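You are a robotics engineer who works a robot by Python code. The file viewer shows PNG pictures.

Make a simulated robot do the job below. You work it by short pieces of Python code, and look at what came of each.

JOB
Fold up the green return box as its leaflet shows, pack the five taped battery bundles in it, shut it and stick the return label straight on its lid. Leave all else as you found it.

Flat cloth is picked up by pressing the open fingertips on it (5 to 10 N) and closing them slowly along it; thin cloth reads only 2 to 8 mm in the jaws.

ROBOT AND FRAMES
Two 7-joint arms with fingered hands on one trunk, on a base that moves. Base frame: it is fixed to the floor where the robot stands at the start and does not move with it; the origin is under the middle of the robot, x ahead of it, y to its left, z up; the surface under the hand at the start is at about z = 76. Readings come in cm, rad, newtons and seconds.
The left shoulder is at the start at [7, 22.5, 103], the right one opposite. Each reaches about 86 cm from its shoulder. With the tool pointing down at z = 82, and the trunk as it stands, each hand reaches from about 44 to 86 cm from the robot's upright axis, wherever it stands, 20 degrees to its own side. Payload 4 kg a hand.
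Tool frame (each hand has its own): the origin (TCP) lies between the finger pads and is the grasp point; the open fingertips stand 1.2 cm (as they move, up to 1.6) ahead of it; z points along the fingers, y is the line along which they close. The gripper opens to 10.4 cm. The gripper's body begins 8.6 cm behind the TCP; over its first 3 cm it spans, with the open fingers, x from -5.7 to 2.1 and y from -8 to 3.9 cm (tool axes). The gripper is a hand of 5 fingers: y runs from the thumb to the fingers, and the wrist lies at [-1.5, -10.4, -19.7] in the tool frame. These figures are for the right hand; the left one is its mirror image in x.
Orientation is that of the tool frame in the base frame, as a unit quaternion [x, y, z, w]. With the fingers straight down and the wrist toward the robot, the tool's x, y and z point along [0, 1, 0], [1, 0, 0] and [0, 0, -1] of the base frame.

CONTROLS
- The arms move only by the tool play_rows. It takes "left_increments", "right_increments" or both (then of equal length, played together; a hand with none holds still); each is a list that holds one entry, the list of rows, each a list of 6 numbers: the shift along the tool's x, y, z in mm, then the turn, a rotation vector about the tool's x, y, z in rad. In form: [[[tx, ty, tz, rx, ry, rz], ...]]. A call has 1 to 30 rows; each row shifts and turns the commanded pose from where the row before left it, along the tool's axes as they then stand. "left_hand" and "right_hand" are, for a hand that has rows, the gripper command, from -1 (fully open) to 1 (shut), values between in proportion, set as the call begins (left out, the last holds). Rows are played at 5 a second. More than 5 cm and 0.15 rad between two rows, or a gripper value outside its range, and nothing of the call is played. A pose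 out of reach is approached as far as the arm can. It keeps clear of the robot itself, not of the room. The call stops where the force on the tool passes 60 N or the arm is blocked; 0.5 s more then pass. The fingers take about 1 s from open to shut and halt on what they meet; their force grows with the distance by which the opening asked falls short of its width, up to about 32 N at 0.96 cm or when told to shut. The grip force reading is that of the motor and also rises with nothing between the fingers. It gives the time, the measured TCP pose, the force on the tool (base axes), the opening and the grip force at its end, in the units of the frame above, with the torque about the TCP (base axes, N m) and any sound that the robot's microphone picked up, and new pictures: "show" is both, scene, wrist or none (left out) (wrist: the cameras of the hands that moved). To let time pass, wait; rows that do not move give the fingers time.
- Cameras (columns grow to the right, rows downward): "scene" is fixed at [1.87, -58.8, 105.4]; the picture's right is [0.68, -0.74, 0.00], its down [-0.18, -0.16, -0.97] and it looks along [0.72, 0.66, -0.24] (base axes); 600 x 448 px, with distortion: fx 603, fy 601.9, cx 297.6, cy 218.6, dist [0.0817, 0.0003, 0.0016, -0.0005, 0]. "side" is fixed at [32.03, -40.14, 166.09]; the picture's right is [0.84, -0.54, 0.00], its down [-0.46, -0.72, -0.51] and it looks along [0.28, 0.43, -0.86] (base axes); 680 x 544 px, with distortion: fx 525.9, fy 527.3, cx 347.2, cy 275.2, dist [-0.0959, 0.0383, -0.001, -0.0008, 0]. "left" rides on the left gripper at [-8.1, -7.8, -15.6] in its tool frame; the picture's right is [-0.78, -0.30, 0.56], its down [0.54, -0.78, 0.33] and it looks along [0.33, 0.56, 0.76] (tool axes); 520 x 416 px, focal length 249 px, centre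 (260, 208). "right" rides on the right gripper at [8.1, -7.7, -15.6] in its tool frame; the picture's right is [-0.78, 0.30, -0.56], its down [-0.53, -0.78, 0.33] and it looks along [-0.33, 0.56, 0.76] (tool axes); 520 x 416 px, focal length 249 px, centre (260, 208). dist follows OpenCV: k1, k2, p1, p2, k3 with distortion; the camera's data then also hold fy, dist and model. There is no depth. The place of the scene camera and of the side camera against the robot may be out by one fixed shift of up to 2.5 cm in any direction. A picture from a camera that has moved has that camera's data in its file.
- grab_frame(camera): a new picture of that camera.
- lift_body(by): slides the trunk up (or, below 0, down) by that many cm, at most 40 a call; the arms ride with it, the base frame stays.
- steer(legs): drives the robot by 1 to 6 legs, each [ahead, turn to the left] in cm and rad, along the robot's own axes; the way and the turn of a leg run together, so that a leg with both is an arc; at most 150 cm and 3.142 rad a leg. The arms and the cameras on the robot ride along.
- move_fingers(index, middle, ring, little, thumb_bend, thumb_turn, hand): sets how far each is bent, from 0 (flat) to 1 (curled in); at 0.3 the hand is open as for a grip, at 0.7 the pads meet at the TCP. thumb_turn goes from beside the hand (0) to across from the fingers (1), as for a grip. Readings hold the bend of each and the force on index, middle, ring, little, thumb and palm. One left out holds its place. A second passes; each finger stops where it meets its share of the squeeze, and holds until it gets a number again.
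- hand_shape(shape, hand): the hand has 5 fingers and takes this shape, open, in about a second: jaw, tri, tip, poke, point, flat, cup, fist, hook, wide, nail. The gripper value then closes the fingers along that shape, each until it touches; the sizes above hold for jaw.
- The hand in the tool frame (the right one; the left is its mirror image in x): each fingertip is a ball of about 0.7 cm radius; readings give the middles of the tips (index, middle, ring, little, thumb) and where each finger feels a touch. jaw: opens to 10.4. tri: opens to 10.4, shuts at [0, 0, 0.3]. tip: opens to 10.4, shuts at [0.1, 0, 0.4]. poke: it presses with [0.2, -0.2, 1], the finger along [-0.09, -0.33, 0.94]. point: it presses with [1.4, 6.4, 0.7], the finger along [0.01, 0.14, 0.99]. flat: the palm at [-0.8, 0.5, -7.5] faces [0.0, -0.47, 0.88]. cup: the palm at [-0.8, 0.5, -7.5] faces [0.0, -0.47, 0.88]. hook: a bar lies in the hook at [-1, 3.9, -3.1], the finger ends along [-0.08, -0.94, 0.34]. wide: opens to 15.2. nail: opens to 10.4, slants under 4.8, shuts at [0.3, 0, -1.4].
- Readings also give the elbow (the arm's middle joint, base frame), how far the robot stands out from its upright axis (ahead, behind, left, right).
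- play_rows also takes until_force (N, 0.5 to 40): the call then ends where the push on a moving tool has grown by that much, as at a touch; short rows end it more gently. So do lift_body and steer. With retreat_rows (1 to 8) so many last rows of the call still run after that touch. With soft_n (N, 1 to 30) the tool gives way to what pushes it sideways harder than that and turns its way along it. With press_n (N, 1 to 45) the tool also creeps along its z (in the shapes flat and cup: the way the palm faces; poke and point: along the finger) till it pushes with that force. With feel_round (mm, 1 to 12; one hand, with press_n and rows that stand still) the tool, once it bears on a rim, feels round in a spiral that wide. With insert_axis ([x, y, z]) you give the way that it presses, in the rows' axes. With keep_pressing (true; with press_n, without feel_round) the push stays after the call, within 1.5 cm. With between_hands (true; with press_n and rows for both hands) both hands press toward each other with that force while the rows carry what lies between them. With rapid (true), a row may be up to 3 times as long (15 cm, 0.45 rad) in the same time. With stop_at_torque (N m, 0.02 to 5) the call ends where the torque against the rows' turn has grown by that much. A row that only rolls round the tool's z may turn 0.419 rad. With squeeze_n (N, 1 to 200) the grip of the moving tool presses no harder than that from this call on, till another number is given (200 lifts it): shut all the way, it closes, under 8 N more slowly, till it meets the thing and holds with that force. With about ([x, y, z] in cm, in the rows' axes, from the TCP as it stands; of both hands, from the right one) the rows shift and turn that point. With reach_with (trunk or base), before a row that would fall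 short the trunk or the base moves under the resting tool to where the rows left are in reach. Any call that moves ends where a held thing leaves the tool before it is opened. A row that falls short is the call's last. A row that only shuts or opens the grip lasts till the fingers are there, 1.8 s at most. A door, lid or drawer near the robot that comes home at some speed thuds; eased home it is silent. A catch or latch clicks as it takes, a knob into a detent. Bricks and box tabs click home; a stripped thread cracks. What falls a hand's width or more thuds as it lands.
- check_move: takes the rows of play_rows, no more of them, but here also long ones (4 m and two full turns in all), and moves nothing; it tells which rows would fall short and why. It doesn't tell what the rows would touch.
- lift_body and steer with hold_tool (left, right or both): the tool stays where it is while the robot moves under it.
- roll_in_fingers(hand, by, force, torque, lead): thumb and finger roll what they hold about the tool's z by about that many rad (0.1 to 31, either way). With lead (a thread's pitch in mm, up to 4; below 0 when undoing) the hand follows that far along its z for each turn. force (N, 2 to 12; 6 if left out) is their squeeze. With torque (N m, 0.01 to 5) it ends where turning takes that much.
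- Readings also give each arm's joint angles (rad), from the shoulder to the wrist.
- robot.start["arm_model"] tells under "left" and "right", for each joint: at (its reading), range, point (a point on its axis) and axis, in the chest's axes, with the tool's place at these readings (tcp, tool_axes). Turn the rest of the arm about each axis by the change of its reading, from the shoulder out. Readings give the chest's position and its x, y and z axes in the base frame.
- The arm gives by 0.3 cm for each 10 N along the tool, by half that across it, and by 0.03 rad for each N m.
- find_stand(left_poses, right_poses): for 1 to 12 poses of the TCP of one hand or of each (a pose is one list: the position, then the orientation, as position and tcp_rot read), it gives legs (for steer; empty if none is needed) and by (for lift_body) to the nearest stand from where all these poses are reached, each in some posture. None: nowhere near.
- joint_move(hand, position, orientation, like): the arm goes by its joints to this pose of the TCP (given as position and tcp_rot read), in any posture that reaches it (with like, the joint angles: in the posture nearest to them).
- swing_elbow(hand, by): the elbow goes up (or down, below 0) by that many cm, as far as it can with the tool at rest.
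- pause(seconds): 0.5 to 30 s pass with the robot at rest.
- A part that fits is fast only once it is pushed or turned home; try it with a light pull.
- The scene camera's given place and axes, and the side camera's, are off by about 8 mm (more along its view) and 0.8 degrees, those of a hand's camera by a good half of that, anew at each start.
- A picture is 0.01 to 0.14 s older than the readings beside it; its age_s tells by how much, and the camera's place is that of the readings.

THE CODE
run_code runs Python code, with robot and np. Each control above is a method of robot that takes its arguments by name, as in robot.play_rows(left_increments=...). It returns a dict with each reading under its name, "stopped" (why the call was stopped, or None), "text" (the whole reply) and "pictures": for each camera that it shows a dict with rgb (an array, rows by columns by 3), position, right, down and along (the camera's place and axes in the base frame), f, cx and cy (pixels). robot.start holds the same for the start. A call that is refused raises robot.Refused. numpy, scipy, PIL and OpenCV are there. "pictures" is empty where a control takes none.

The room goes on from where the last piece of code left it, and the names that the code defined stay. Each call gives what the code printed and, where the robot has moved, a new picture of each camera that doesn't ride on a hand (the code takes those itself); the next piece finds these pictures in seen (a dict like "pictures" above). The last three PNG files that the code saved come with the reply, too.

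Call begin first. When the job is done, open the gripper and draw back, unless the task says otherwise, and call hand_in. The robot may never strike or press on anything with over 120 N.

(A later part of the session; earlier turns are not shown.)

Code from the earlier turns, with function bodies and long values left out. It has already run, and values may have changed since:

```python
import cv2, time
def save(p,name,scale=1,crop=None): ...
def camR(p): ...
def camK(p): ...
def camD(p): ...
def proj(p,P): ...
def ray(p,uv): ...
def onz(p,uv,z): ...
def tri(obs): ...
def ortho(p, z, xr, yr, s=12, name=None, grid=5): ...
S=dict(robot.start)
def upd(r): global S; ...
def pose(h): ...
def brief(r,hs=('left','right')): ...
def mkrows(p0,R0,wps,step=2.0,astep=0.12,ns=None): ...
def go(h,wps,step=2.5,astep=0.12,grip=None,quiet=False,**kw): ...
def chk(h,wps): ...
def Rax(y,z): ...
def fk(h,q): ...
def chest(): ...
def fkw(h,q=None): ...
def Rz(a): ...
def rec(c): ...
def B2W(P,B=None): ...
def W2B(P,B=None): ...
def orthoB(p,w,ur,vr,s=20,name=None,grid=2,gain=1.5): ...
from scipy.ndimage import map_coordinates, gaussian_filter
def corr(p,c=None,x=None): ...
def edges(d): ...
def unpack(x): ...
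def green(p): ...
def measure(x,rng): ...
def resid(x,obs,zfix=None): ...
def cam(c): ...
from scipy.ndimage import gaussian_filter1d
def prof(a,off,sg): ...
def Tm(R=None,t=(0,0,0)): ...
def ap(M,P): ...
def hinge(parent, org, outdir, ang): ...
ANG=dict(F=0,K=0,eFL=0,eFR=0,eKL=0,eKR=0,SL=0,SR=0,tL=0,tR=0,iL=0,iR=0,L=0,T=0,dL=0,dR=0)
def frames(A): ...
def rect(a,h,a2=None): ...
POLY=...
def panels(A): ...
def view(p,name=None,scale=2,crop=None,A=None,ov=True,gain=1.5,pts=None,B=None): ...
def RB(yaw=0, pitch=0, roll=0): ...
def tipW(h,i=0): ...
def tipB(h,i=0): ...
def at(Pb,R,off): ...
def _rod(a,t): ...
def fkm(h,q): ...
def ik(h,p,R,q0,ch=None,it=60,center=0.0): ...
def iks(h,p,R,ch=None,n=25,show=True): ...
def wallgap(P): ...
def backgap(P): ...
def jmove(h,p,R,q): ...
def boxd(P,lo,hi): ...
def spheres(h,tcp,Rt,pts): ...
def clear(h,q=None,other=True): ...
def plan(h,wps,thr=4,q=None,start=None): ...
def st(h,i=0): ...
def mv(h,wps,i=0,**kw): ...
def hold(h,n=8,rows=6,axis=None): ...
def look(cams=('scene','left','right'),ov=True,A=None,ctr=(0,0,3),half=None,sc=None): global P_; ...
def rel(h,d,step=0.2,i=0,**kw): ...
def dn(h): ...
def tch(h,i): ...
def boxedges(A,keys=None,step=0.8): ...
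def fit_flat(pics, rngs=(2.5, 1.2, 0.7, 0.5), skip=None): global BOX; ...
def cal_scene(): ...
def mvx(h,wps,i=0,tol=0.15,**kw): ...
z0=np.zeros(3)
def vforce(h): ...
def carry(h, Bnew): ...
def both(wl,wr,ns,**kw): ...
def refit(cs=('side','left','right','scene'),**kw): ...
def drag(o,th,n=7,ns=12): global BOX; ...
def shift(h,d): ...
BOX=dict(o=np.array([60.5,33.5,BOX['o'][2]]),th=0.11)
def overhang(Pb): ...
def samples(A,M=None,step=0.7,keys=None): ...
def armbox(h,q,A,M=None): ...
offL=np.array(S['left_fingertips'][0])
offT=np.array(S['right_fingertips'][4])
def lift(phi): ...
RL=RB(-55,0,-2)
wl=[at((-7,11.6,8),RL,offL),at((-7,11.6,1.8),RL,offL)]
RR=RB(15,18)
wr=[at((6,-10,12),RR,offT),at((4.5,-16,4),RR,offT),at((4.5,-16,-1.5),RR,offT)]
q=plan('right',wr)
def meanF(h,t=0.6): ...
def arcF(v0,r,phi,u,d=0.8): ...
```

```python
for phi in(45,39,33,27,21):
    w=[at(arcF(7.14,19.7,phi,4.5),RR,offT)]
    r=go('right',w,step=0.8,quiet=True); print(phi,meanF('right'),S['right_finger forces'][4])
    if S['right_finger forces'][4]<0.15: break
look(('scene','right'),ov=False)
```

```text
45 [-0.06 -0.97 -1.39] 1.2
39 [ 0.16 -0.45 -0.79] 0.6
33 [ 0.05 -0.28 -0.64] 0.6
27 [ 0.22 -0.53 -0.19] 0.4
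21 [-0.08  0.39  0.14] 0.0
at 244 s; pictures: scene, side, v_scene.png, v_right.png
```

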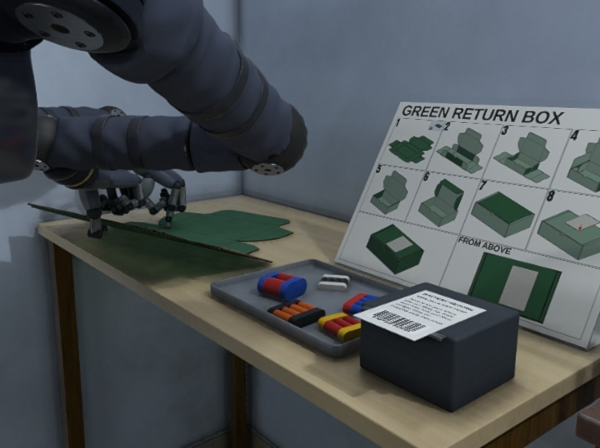

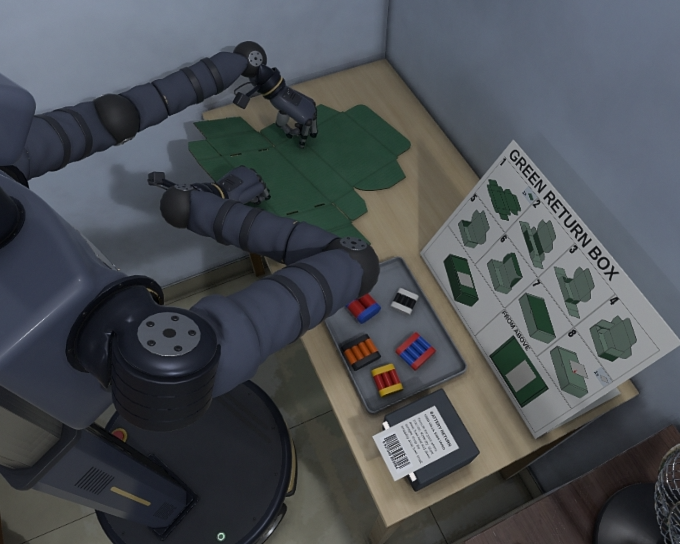

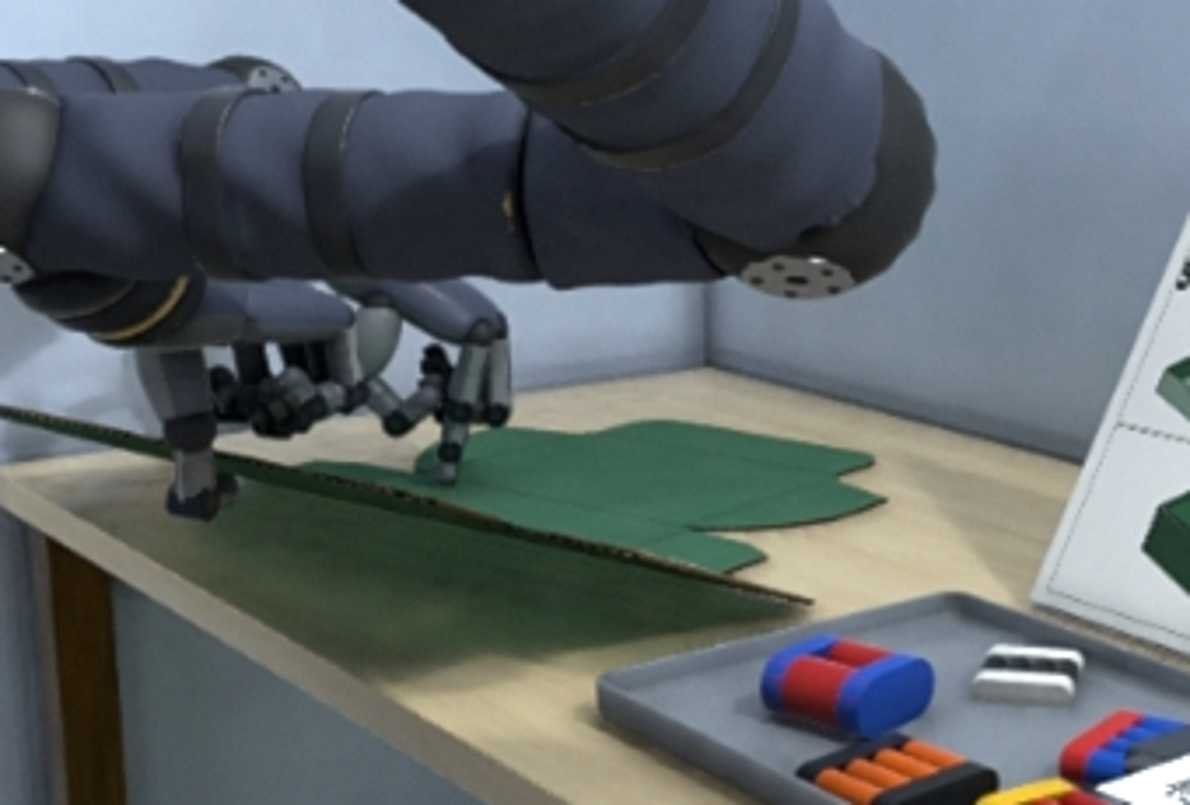

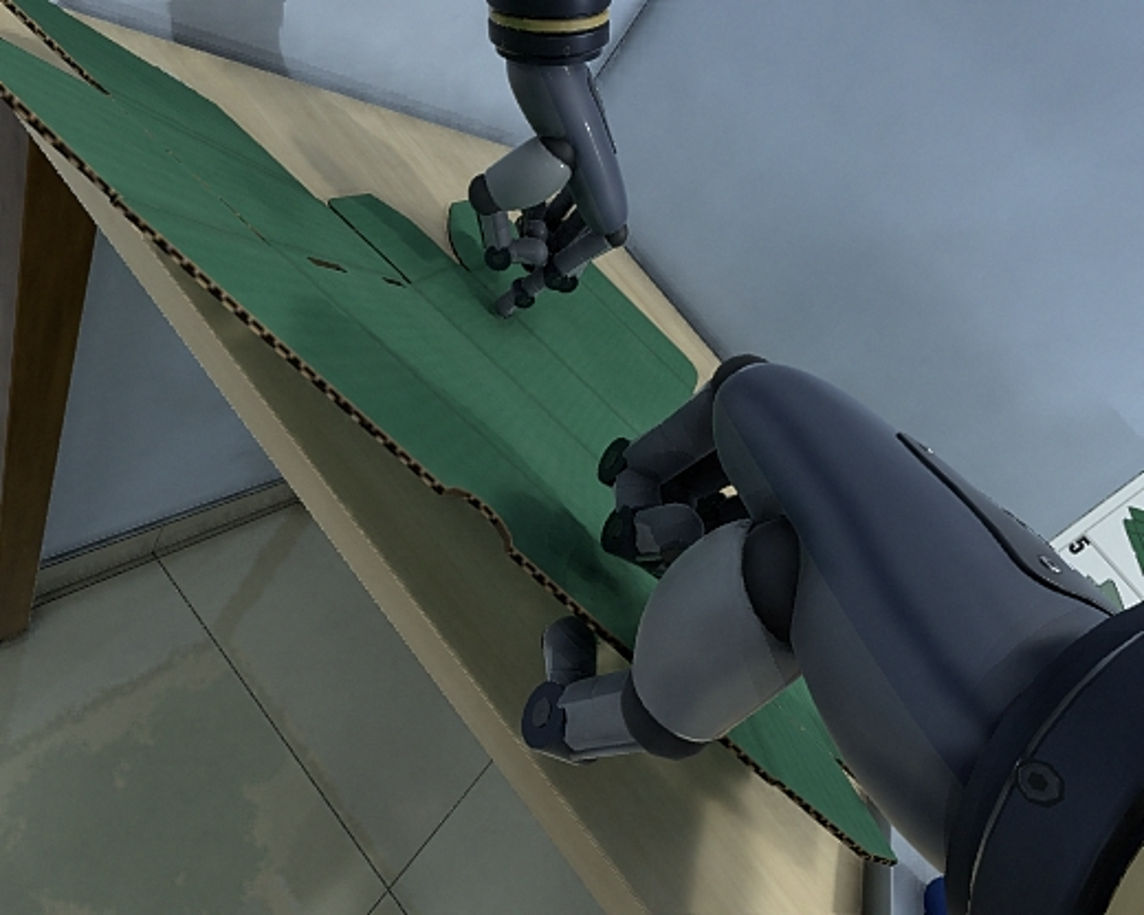

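```python
r=rel('left',(0,0,2.0),step=0.5); r=rel('left',(-1,-2,10),step=1.5)
r=mv('right',[at(arcF(7.14,19.7,phi,4.5),RR,offT) for phi in(14,7,0)]+[at((4.5,-12.8,-1.5),RR,offT)],i=4,step=0.7)
ANG['K']=27
refit(skip=lambda E:E[:,1]>7.2)
look(('scene','right','left'))
```

```text
left tipB [-6.79 11.68  1.92] F [-0.6, -0.8, -0.2] ff [0.0, 0.0, 0.0, 0.0, 0.0, 0.1] elbow [35.28, 47.57, 99.21] {}
  left tipB [-8.04  9.53 11.98] F [0.1, 0.4, -0.1] ff [0.0, 0.0, 0.1, 0.0, 0.1, 0.1] elbow [33.85, 50.79, 101.42] {}
  right tipB [  4.5  -13.04  -1.41] F [0.1, 0.2, 0.3] ff [0.0, 0.0, 0.0, 0.1, 0.1, 0.0] elbow [53.39, -4.81, 95.59] {'table': (0.9, 'hand')}
fit [17, 16, 4, 7] med res 0.23 [60.67 33.57] 0.1242
at 251 s; pictures: scene, side, v_scene.png, v_right.png, v_left.png
```

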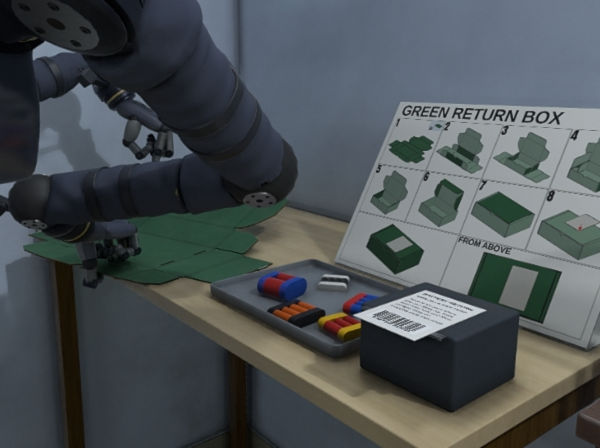

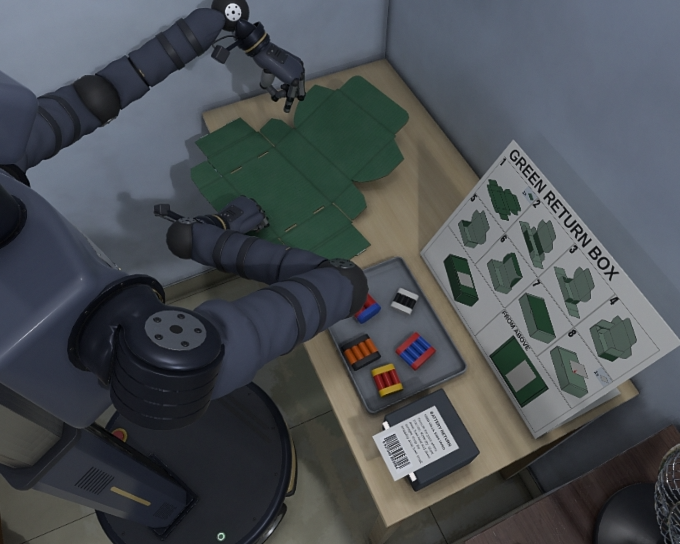

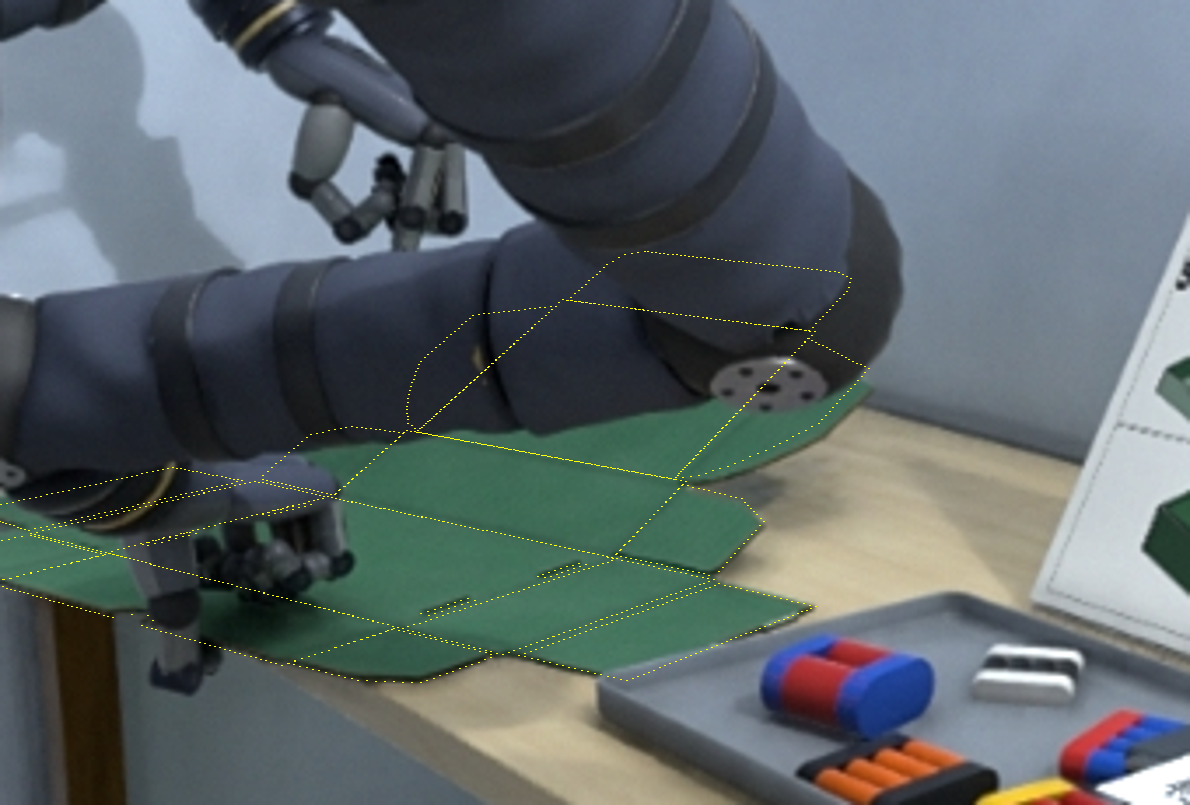

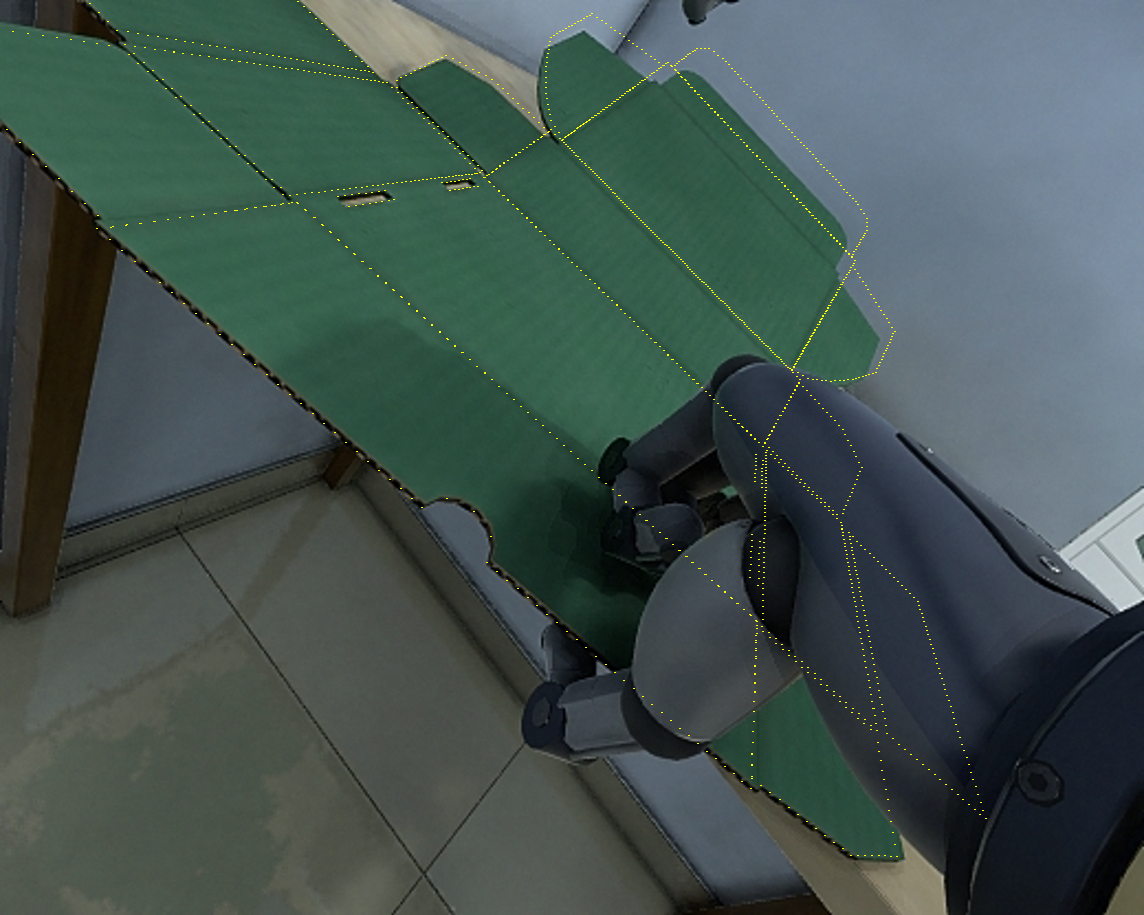

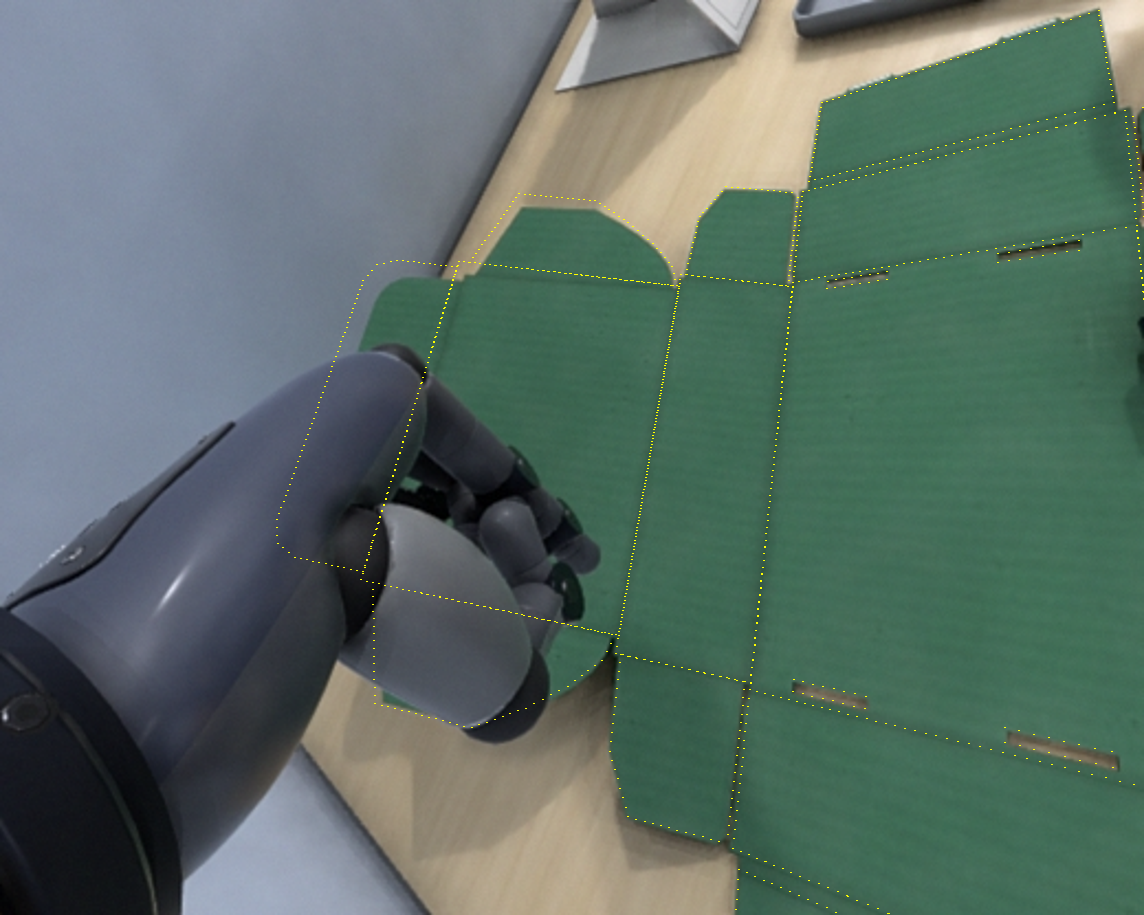

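```python
ANG.update(K=26,L=-3)
r=mv('right',[at((6.3,-12.8,-1.4),RB(5,18),offT)],i=4,step=0.7); RR=RB(5,18)
RL=RB(-72,2)
r=mv('left',[at((-5,1,11),RL,z0)]); r=upd(robot.hand_shape(shape='tri',hand='left'))
wl=[at((-4.8,0.8,2.2),RL,z0)]; q=plan('left',wl); print(armbox('left',q,dict(ANG,F=115)))
r=mvx('left',wl); r=rel('left',(0,0,-1.8),until_force=3); r=hold('left',26,rows=8,axis=(0,0,-1)); print(tipB('left',4),tipB('left',1))
for phi in(10,25,40,55):
    w=[at(arcF(-7.14,5.4,phi,6.3),RR,offT)]
    r=mv('right',w,i=4,step=0.5); print(phi,meanF('right'),tch('right',4),S['left_finger forces'])
look(('scene','right'),A=dict(ANG,F=55))
```

```text
right tipB [  6.4  -12.92  -1.53] F [-0.1, 0.1, 0.2] ff [0.1, 0.0, 0.1, 0.1, 0.0, 0.1] elbow [52.52, -5.27, 94.41] {'table': (0.9, 'hand')}
  left tipB [-4.9   0.83 10.55] F [0.2, 0.3, 0.2] ff [0.0, 0.0, 0.1, 0.0, 0.0, 0.1] elbow [28.4, 53.26, 97.98] {}
 plan left margin 0.61 err 0.00 {} q [ 0.78  0.55 -0.75  1.37  1.43 -1.33 -1.02] elbow [26.71 52.   95.06]
[(3.4, 'F', 'hand'), (5.1, 'eFL', 'hand'), (5.3, 'base', 'hand')]
  left tipB [1.06 2.04 2.12] F [0.2, -1.0, -0.2] ff [0.1, 0.1, 0.0, 0.0, 0.0, 0.0] elbow [26.85, 52.08, 95.23] {}
  ! stopped in row 9 (left hand): the force on the tool changed by as much as was asked; the commanded pose now lies on the row's line, as far along as the tool got ["stopped in row 9 (left hand): the force on the tool changed by as much as was asked; the commanded pose now lies on the row's line, as far along as the tool got"]
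  left tipB [0.94 1.94 0.79] F [0.0, 0.1, 1.3] ff [0.1, 0.0, 0.0, 0.0, 1.1, 0.0] elbow [26.69, 51.67, 94.4] {}
hold None
  left tipB [0.98 2.   0.73] F [-4.4, 1.5, 25.6] ff [0.0, 10.1, 0.0, 0.0, 16.1, 0.1] elbow [26.69, 51.5, 94.65] {}
[-10.52  -1.04   0.58] [0.34 3.43 0.64]
  right tipB [  6.39 -12.87  -0.01] F [-2.2, -1.5, -3.8] ff [0.0, 0.0, 0.1, 0.1, 3.8, 0.0] elbow [52.84, -4.51, 95.21] {'table': (2.6, 'hand')}
10 [ 0.46 -2.1  -3.78] (array([ 0.02,  0.39, -0.49]), array([  6.38, -12.63,   0.6 ])) [0.0, 10.0, 0.1, 0.0, 15.1, 0.0]
  right tipB [  6.4  -12.56   1.41] F [-1.1, -0.6, -5.7] ff [0.0, 0.0, 0.0, 0.1, 5.8, 0.0] elbow [53.22, -4.79, 95.46] {'table': (3.8, 'hand')}
25 [ 1.09 -1.87 -5.07] (array([ 0.03,  0.32, -0.39]), array([  6.37, -12.34,   1.9 ])) [0.0, 10.1, 0.0, 0.0, 15.1, 0.1]
  right tipB [  6.26 -12.03   2.75] F [-0.8, -1.6, -4.9] ff [0.0, 0.0, 0.0, 0.0, 5.3, 0.0] elbow [53.56, -4.9, 96.03] {}
40 [ 1.26 -1.19 -5.05] (array([-0.05,  0.57, -0.28]), array([  6.27, -11.58,   3.22])) [0.0, 9.3, 0.0, 0.0, 17.1, 0.1]
  right tipB [  6.32 -10.73   3.97] F [-2.8, 0.1, -4.0] ff [0.0, 0.1, 0.2, 0.0, 4.7, 0.0] elbow [54.4, -5.13, 97.2] {}
55 [-0.45 -2.62 -4.56] (array([-0.14,  0.54, -0.13]), array([  6.27, -10.19,   4.25])) [0.0, 9.2, 0.0, 0.1, 16.2, 0.1]
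at 272 s; pictures: scene, side, v_scene.png, v_right.png
```

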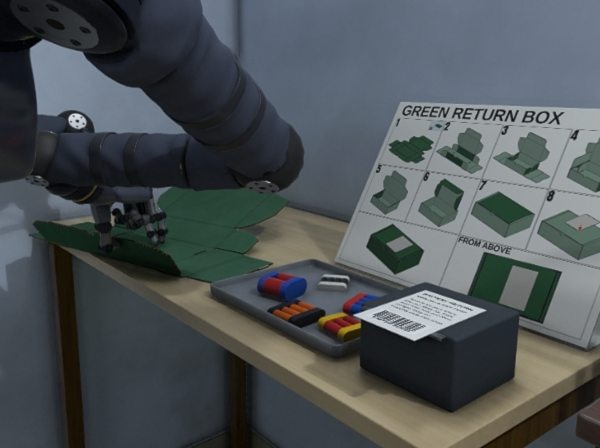

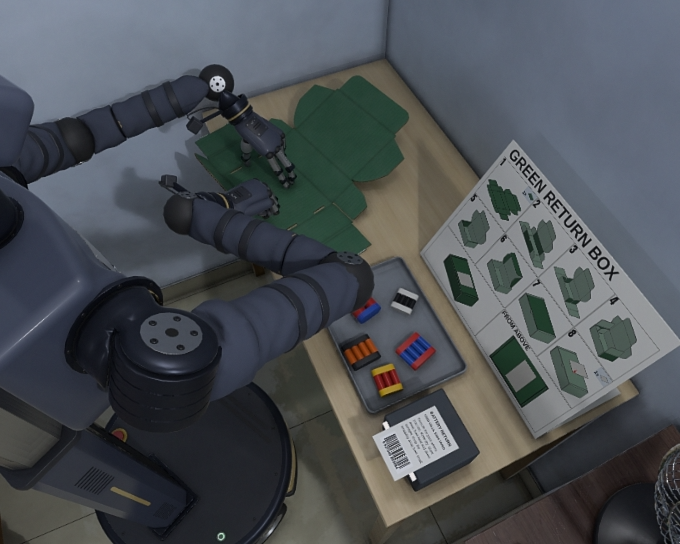

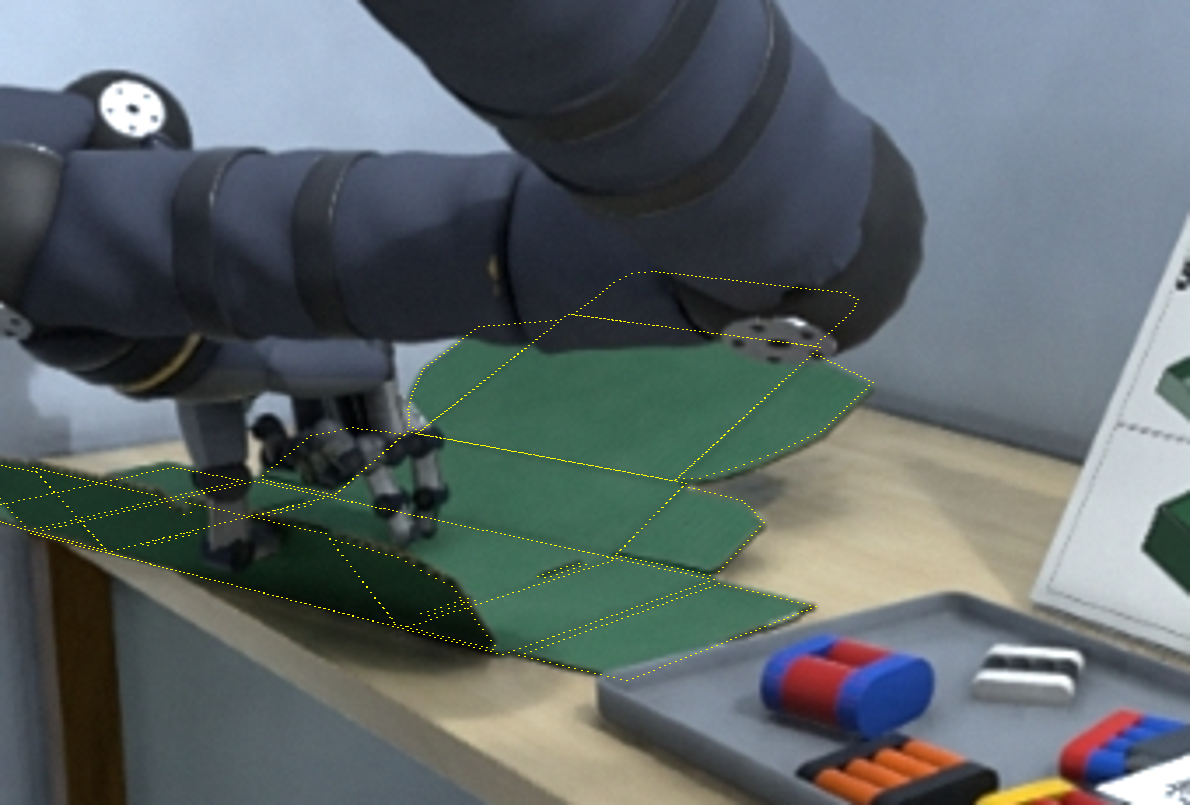

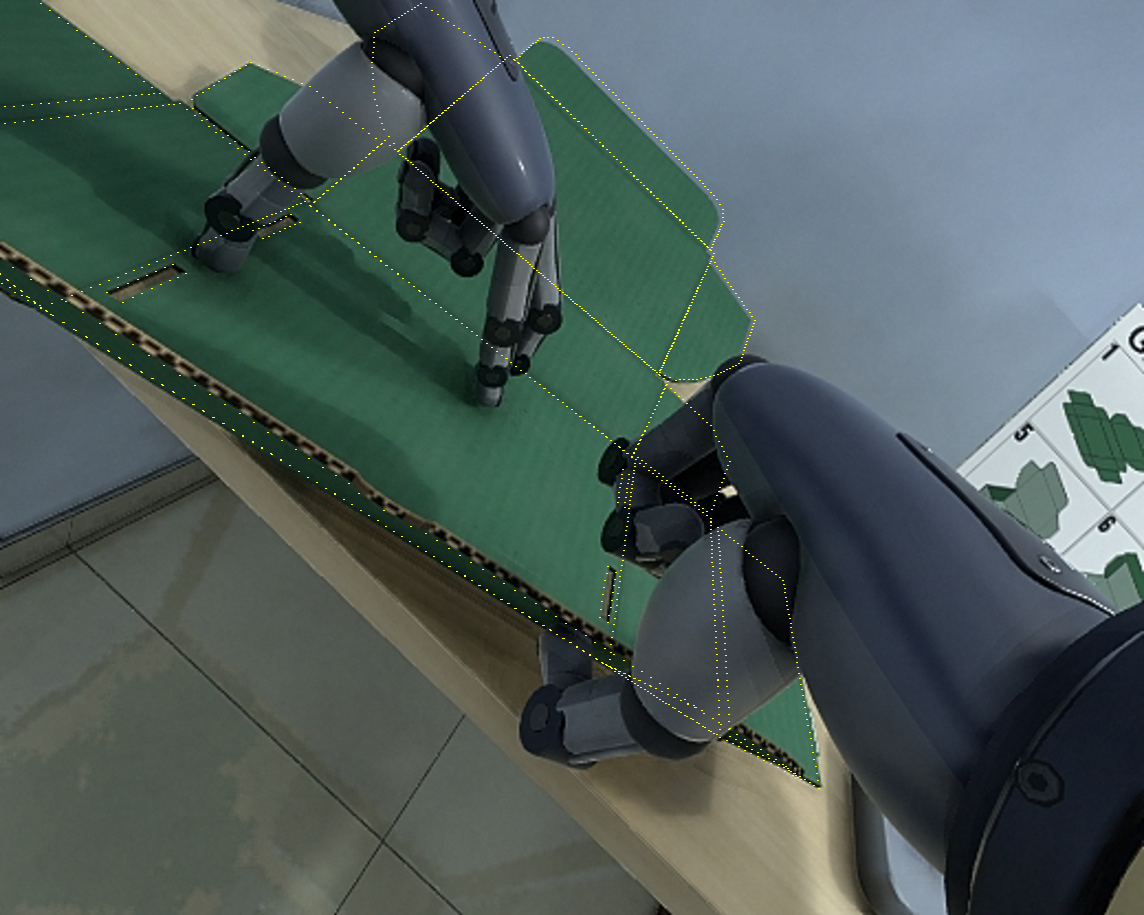

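```python
for phi in(70,85,100,112):
    w=[at(arcF(-7.14,5.4,phi,6.3,0.9),RR,offT)]
    r=mv('right',w,i=4,step=0.5); print(phi,meanF('right'),tch('right',4),S['left_finger forces'])
pa=cam('scene'); pb=cam('right')
r=mv('right',[at(arcF(-7.14,5.4,phi,6.3,0.9),RR,offT) for phi in(100,85)]+[at((6.3,-10.5,5.6),RR,offT)],i=4,step=0.6)
view(pb,'a.png',2,None,dict(ANG,F=112))
look(('scene','right'),A=dict(ANG,F=90))
```

```text
right tipB [ 6.21 -9.91  4.65] F [-1.2, -0.4, -3.7] ff [0.1, 0.0, 0.1, 0.0, 4.0, 0.0] elbow [54.77, -5.36, 97.58] {}
70 [ 0.07 -2.98 -3.26] (array([-0.09,  0.56, -0.05]), array([ 6.25, -9.37,  4.88])) [0.0, 10.9, 0.0, 0.0, 14.9, 0.0]
  right tipB [ 6.35 -8.72  5.  ] F [-4.0, -0.9, -1.8] ff [0.1, 0.0, 0.0, 0.0, 4.2, 0.1] elbow [54.98, -5.59, 97.87] {}
85 [ 1.22 -3.57 -2.28] (array([-0.03,  0.56,  0.32]), array([ 6.32, -8.07,  4.87])) [0.0, 9.6, 0.1, 0.0, 15.5, 0.0]
  right tipB [ 6.28 -7.41  5.56] F [-4.0, -0.7, -1.3] ff [0.0, 0.0, 0.0, 0.1, 4.0, 0.0] elbow [55.45, -5.72, 98.66] {}
100 [ 0.1  -3.93 -1.03] (array([-0.35,  0.41,  0.79]), array([ 6.57, -6.74,  4.95])) [0.1, 10.1, 0.0, 0.0, 15.1, 0.1]
  right tipB [ 6.2  -6.11  5.26] F [-4.2, -1.6, -0.7] ff [0.0, 0.0, 0.1, 0.1, 4.0, 0.0] elbow [55.82, -6.24, 98.82] {}
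112 [ 0.5  -4.09  0.35] (array([-0.4 ,  0.62,  0.83]), array([ 6.52, -5.23,  4.66])) [0.0, 9.6, 0.0, 0.0, 15.2, 0.1]
  right tipB [  6.43 -10.34   5.36] F [0.7, 0.6, -0.1] ff [0.0, 0.1, 0.0, 0.1, 0.1, 0.1] elbow [55.08, -5.28, 97.68] {}
at 290 s; pictures: scene, side, a.png, v_scene.png, v_right.png
```

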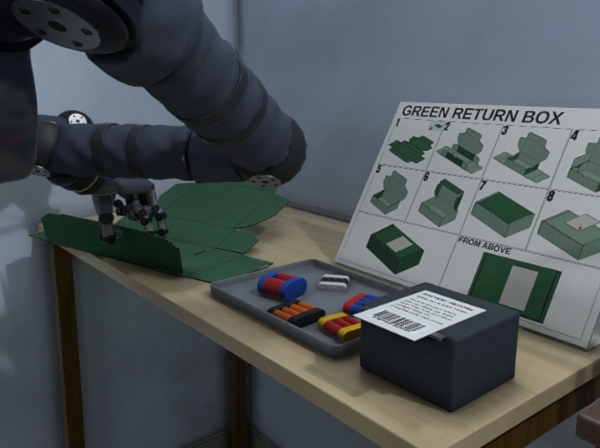

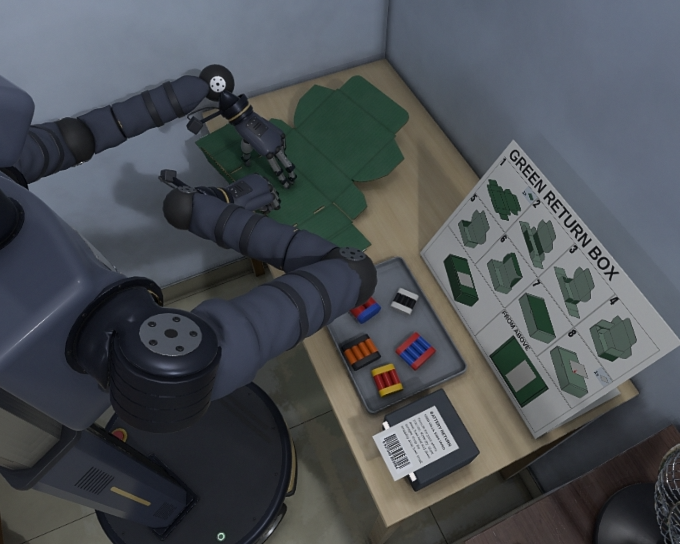

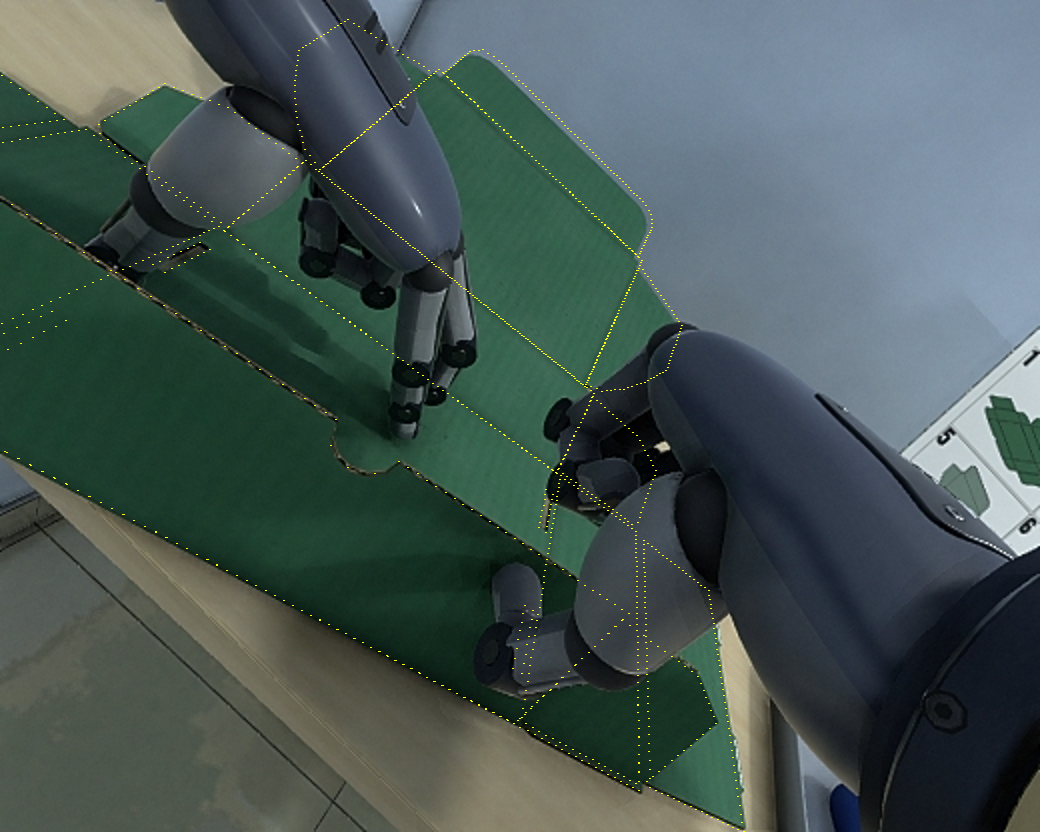

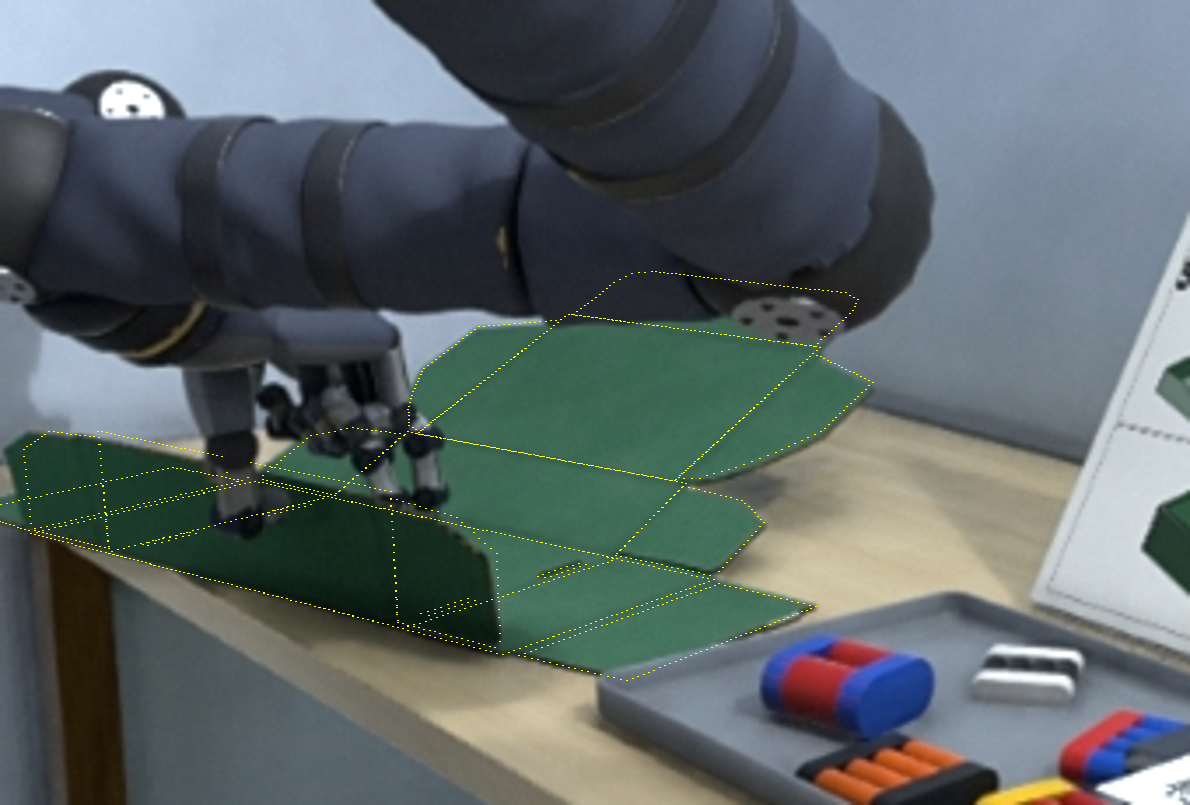

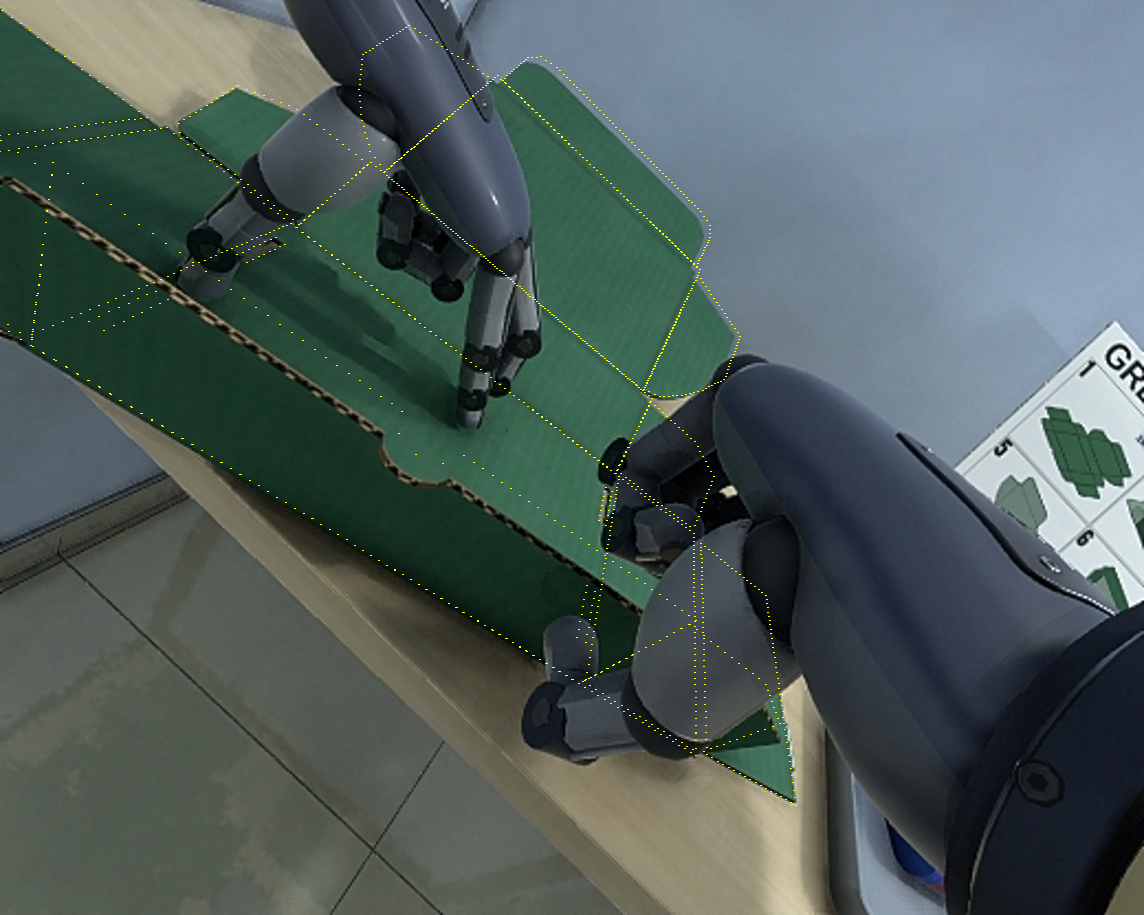

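```python
from matplotlib.path import Path as _P
```

```text
Traceback (most recent call last):
  File "code47", line 2, in <module>
    from matplotlib.path import Path as _P
ModuleNotFoundError: No module named 'matplotlib'
at 290 s; pictures: none, as the robot has not moved
```

```python
_EB=boxedges(ANG,step=0.6)
_EK={k:(np.array([np.r_[p,0] for kk,p,t in _EB if kk==k]),np.array([np.r_[t,0] for kk,p,t in _EB if kk==k])) for k in POLY}
_HULL={k:cv2.convexHull(POLY[k].astype(np.float32)).reshape(-1,2).astype(float) for k in POLY}
def inside(k,xy,m=0.12):
    Hh=_HULL[k]; e=np.roll(Hh,-1,0)-Hh; e/=np.linalg.norm(e,axis=1)[:,None]
    d=e[None,:,0]*(xy[:,None,1]-Hh[None,:,1])-e[None,:,1]*(xy[:,None,0]-Hh[None,:,0])
    return (d>m).all(1)|(d<-m).all(1)
def prep(p):
    if '_g' not in p:
        a=np.asarray(p['rgb'],float); l=np.log(a+12); s=np.stack([gaussian_filter(l[...,c],0.7) for c in range(3)],-1)
        gy,gx=np.gradient(s,axis=(0,1)); g=gaussian_filter(a,(0.8,0.8,0))
        gm=((g[...,1]>g[...,0]*1.22+1)&(g[...,1]>g[...,2]*1.06)).astype(np.uint8)
        p['_g']=(gx.astype(np.float32),gy.astype(np.float32),cv2.dilate(gm,np.ones((5,5),np.uint8)))
    return p['_g']
def escore(pics,A,keys,B=None):
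    Fr=frames(A); P=np.vstack([ap(Fr[k],_EK[k][0]) for k in keys]); T=np.vstack([_EK[k][1]@Fr[k][:3,:3].T for k in keys]); own=np.concatenate([[k]*len(_EK[k][0]) for k in keys]); tot=0
    for p in pics:
        gx,gy,gm=prep(p); c=W2B(p['position'],B); vis=np.ones(len(P),bool)
        for k,M in Fr.items():
            cl=(c-M[:3,3])@M[:3,:3]; Pl=(P-M[:3,3])@M[:3,:3]
            cr=(Pl[:,2]*cl[2]<0)&(np.abs(Pl[:,2])>0.12)&(own!=k)&vis
            if cr.any():
                t=cl[2]/(cl[2]-Pl[cr,2]); xy=cl[:2]+(Pl[cr,:2]-cl[:2])*t[:,None]; vis[np.where(cr)[0][inside(k,xy)]]=False
        W=B2W(P,B); vis&=(W-p['position'])@p['along']>3
        uv=proj(p,W); t=proj(p,B2W(P+0.05*T,B))-uv; t/=np.linalg.norm(t,axis=1)[:,None]+1e-9
        Hh,Ww=gm.shape; vis&=(uv[:,0]>1)&(uv[:,1]>1)&(uv[:,0]<Ww-2)&(uv[:,1]<Hh-2)
        if not vis.any(): continue
        uv=uv[vis].astype(np.float32);t=t[vis]
        X=cv2.remap(gx,uv[:,:1],uv[:,1:],cv2.INTER_LINEAR)[:,0];Y=cv2.remap(gy,uv[:,:1],uv[:,1:],cv2.INTER_LINEAR)[:,0]
        n=np.linalg.norm(X*t[:,1:]-Y*t[:,:1],axis=1); al=np.linalg.norm(X*t[:,:1]+Y*t[:,1:],axis=1)
        tot+=(np.clip(np.tanh((n-al)/0.18),0,1)*gm[np.round(uv[:,1]).astype(int),np.round(uv[:,0]).astype(int)]).sum()
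    return tot
KEYS={'F':['F'],'K':['K'],'L':['L'],'SL':['SL'],'SR':['SR']}
def fita(pics,names,rng=20,A=None,step=1.0):
    A=ANG if A is None else A
    for n in names:
        rr=rng[n] if isinstance(rng,dict) else rng
        keys=[n]+(['i'+n[1]] if n[0]=='t' else [])
        xs=A[n]+np.arange(-rr,rr+.01,step); sc=gaussian_filter1d(np.array([escore(pics,dict(A,**{n:x}),keys) for x in xs]),1)
        A[n]=float(xs[sc.argmax()]); print(' ',n,A[n],'score %.0f/%.0f'%(sc.max(),np.median(sc)),end=';')
    print()
def fitp(pics,keys=None,rng=1.0,A=None):
    global BOX
    from scipy.optimize import minimize
    A=A or ANG; keys=keys or list(POLY); B0=BOX
    mk=lambda y:dict(o=B0['o']+[y[0],y[1],0],th=B0['th']+y[2]/15)
    f=lambda y:-escore(pics,A,keys,mk(y)); y=np.zeros(3); best=f(y)
    rs=np.random.RandomState(1)
    for s in (rng*0.6,rng*0.3,0.12):
        for _ in range(35):
            z=y+rs.randn(3)*s; v=f(z)
            if v<best: y,best=z,v
    y=minimize(f,y,method='Nelder-Mead',options=dict(initial_simplex=y+np.vstack([np.zeros(3),np.eye(3)*0.1]),xatol=0.02,fatol=0.3)).x
    BOX=mk(y); print('  pose',BOX['o'][:2],'%.4f'%BOX['th'],'moved',y,'score %.0f'%-f(y))
def pics(cs=('scene','side','left','right')): return [cam(c) for c in cs]
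ANG['F']=84; ps=pics(); t=time.time(); fita(ps,['F','K','L']); print(time.time()-t)
r=mv('right',[at(arcF(-7.14,5.5,phi,6.3,0.9),RR,offT) for phi in(85,100,112,122)],i=4,step=0.5); print(meanF('right'))
ps=pics(); fita(ps,['F'],10,dict(ANG,F=120))
r=mv('right',[at(arcF(-7.14,5.5,phi,6.3,0.9),RR,offT) for phi in(105,88)]+[at((6.3,-10.5,5.8),RR,offT)],i=4,step=0.6)
ps=pics(); fita(ps,['F'])
```

```text
F 81.0 score 160/95;  K 21.0 score 64/45;  L 2.0 score 64/43;
3.784493923187256
  right tipB [ 6.14 -5.    5.18] F [-4.6, -0.5, -1.0] ff [0.1, 0.0, 0.0, 0.0, 5.0, 0.1] elbow [55.84, -6.21, 98.94] {}
[ 0.15 -3.91 -0.86]
  F 120.0 score 152/116;
  right tipB [  6.31 -10.28   5.58] F [-0.5, -0.9, 0.3] ff [0.0, 0.0, 0.0, 0.0, 0.1, 0.0] elbow [54.64, -5.07, 97.71] {}
  F 92.0 score 163/109;
at 308 s; pictures: scene, side
```

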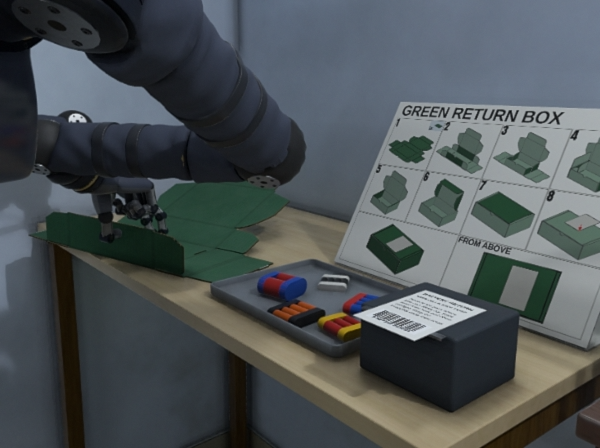

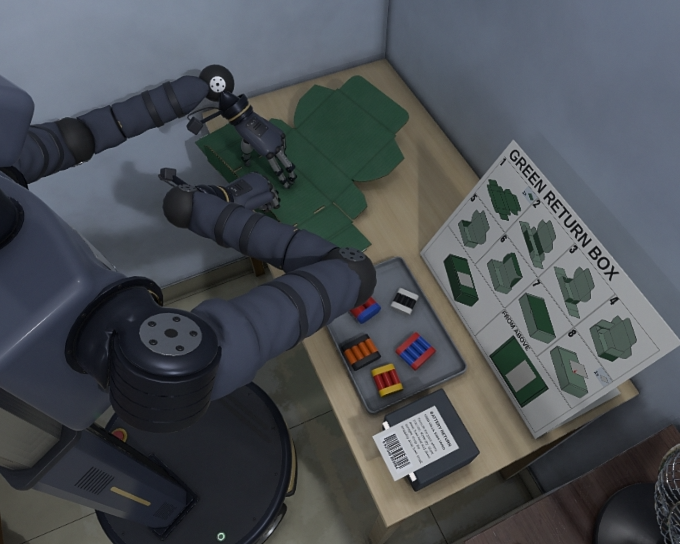

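```python
r=mv('right',[at((9,-12,9),RR,offT),at((16,-8,15),RB(10,5),offT)],i=4)
r=rel('left',(0,0,10.5),step=1.5)
r=upd(robot.hand_shape(shape='jaw',hand='left')); r=upd(robot.hand_shape(shape='nail',hand='right'))
r=upd(robot.play_rows(right_increments=[[[0]*6]*5],right_hand=0.15)); r=upd(robot.pause(seconds=0.5))
offI=np.array(S['right_fingertips'][0]); jL=np.array(S['left_fingertips'][1]); print(offI,jL)
ps=pics(); 
def fit2(pics,a,b,keys,rng=8,A=None):
    A=ANG if A is None else A; best=None
    for da in np.arange(-rng,rng+.1,2.):
        for db in np.arange(-rng,rng+.1,2.):
            s=escore(pics,dict(A,**{a:A[a]+da,b:A[b]+db-da}),keys)
            if best is None or s>best[0]: best=(s,da,db)
    A[a]+=best[1];A[b]+=best[2]-best[1]; print(' ',a,A[a],b,A[b],'score %.0f'%best[0])
LID=['K','eKL','eKR','L','dL','dR','T']
fit2(ps,'K','L',LID)
RL=RB(-12,4)
wl=[at((-5,0.8,11),RL,jL),at((-5,0.8,2),RL,jL)]; q=plan('left',wl); print(armbox('left',q,dict(ANG,K=122,L=8)))
def lidpt(A,u,r,d):
    # point d behind the lid's plane, r from the rear crease measured over the card
    return ap(frames(A)['L'],[u,r-6.46,-d])
RR=RB(0,-12)
wr=[at(lidpt(ANG,13.5,21,-6),RR,offI),at(lidpt(ANG,13.5,20.8,1.2),RR,offI),at(lidpt(ANG,13.5,17.4,1.2),RR,offI)]+[at(lidpt(dict(ANG,K=k,L=7),13.5,17.4,0.8),RR,offI) for k in range(30,125,10)]
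plan('right',wr); print(chk('right',wr))
```

```text
right tipB [16.2  -8.01 14.99] F [-0.5, -0.8, 0.0] ff [0.1, 0.0, 0.0, 0.0, 0.0, 0.0] elbow [58.19, -15.94, 103.03] {}
  left tipB [1.07 2.04 9.49] F [-1.0, -0.1, -0.7] ff [0.0, 0.0, 0.0, 0.0, 0.1, 0.0] elbow [27.62, 53.39, 97.33] {}
[ 0.06  2.91 -1.41] [1.06 5.89 0.4 ]
  K 21.0 L 2.0 score 461
 plan left margin 0.36 err 0.00 {'other': (2.8, 'cam')} q [ 0.4   0.75 -0.7   2.04  0.55 -1.13  0.44] elbow [15.63 53.74 92.02]
[(-1.3, 'F', 'hand'), (1.0, 'L', 'hand'), (1.0, 'eFL', 'hand')]
 plan right margin 0.10 err 0.00 {} q [ 1.2   0.36 -1.26  1.99  0.85 -1.91  1.61] elbow [ 58.62 -11.8  103.53]
every row is in reach
right fingertips at the last pose, as now bent (base frame): [[60.3, 20.0, 91.2], [57.9, 18.7, 95.1], [58.0, 17.1, 95.9], [58.2, 16.0, 96.6], [54.6, 19.3, 92.5]]
at 320 s; pictures: scene, side
```

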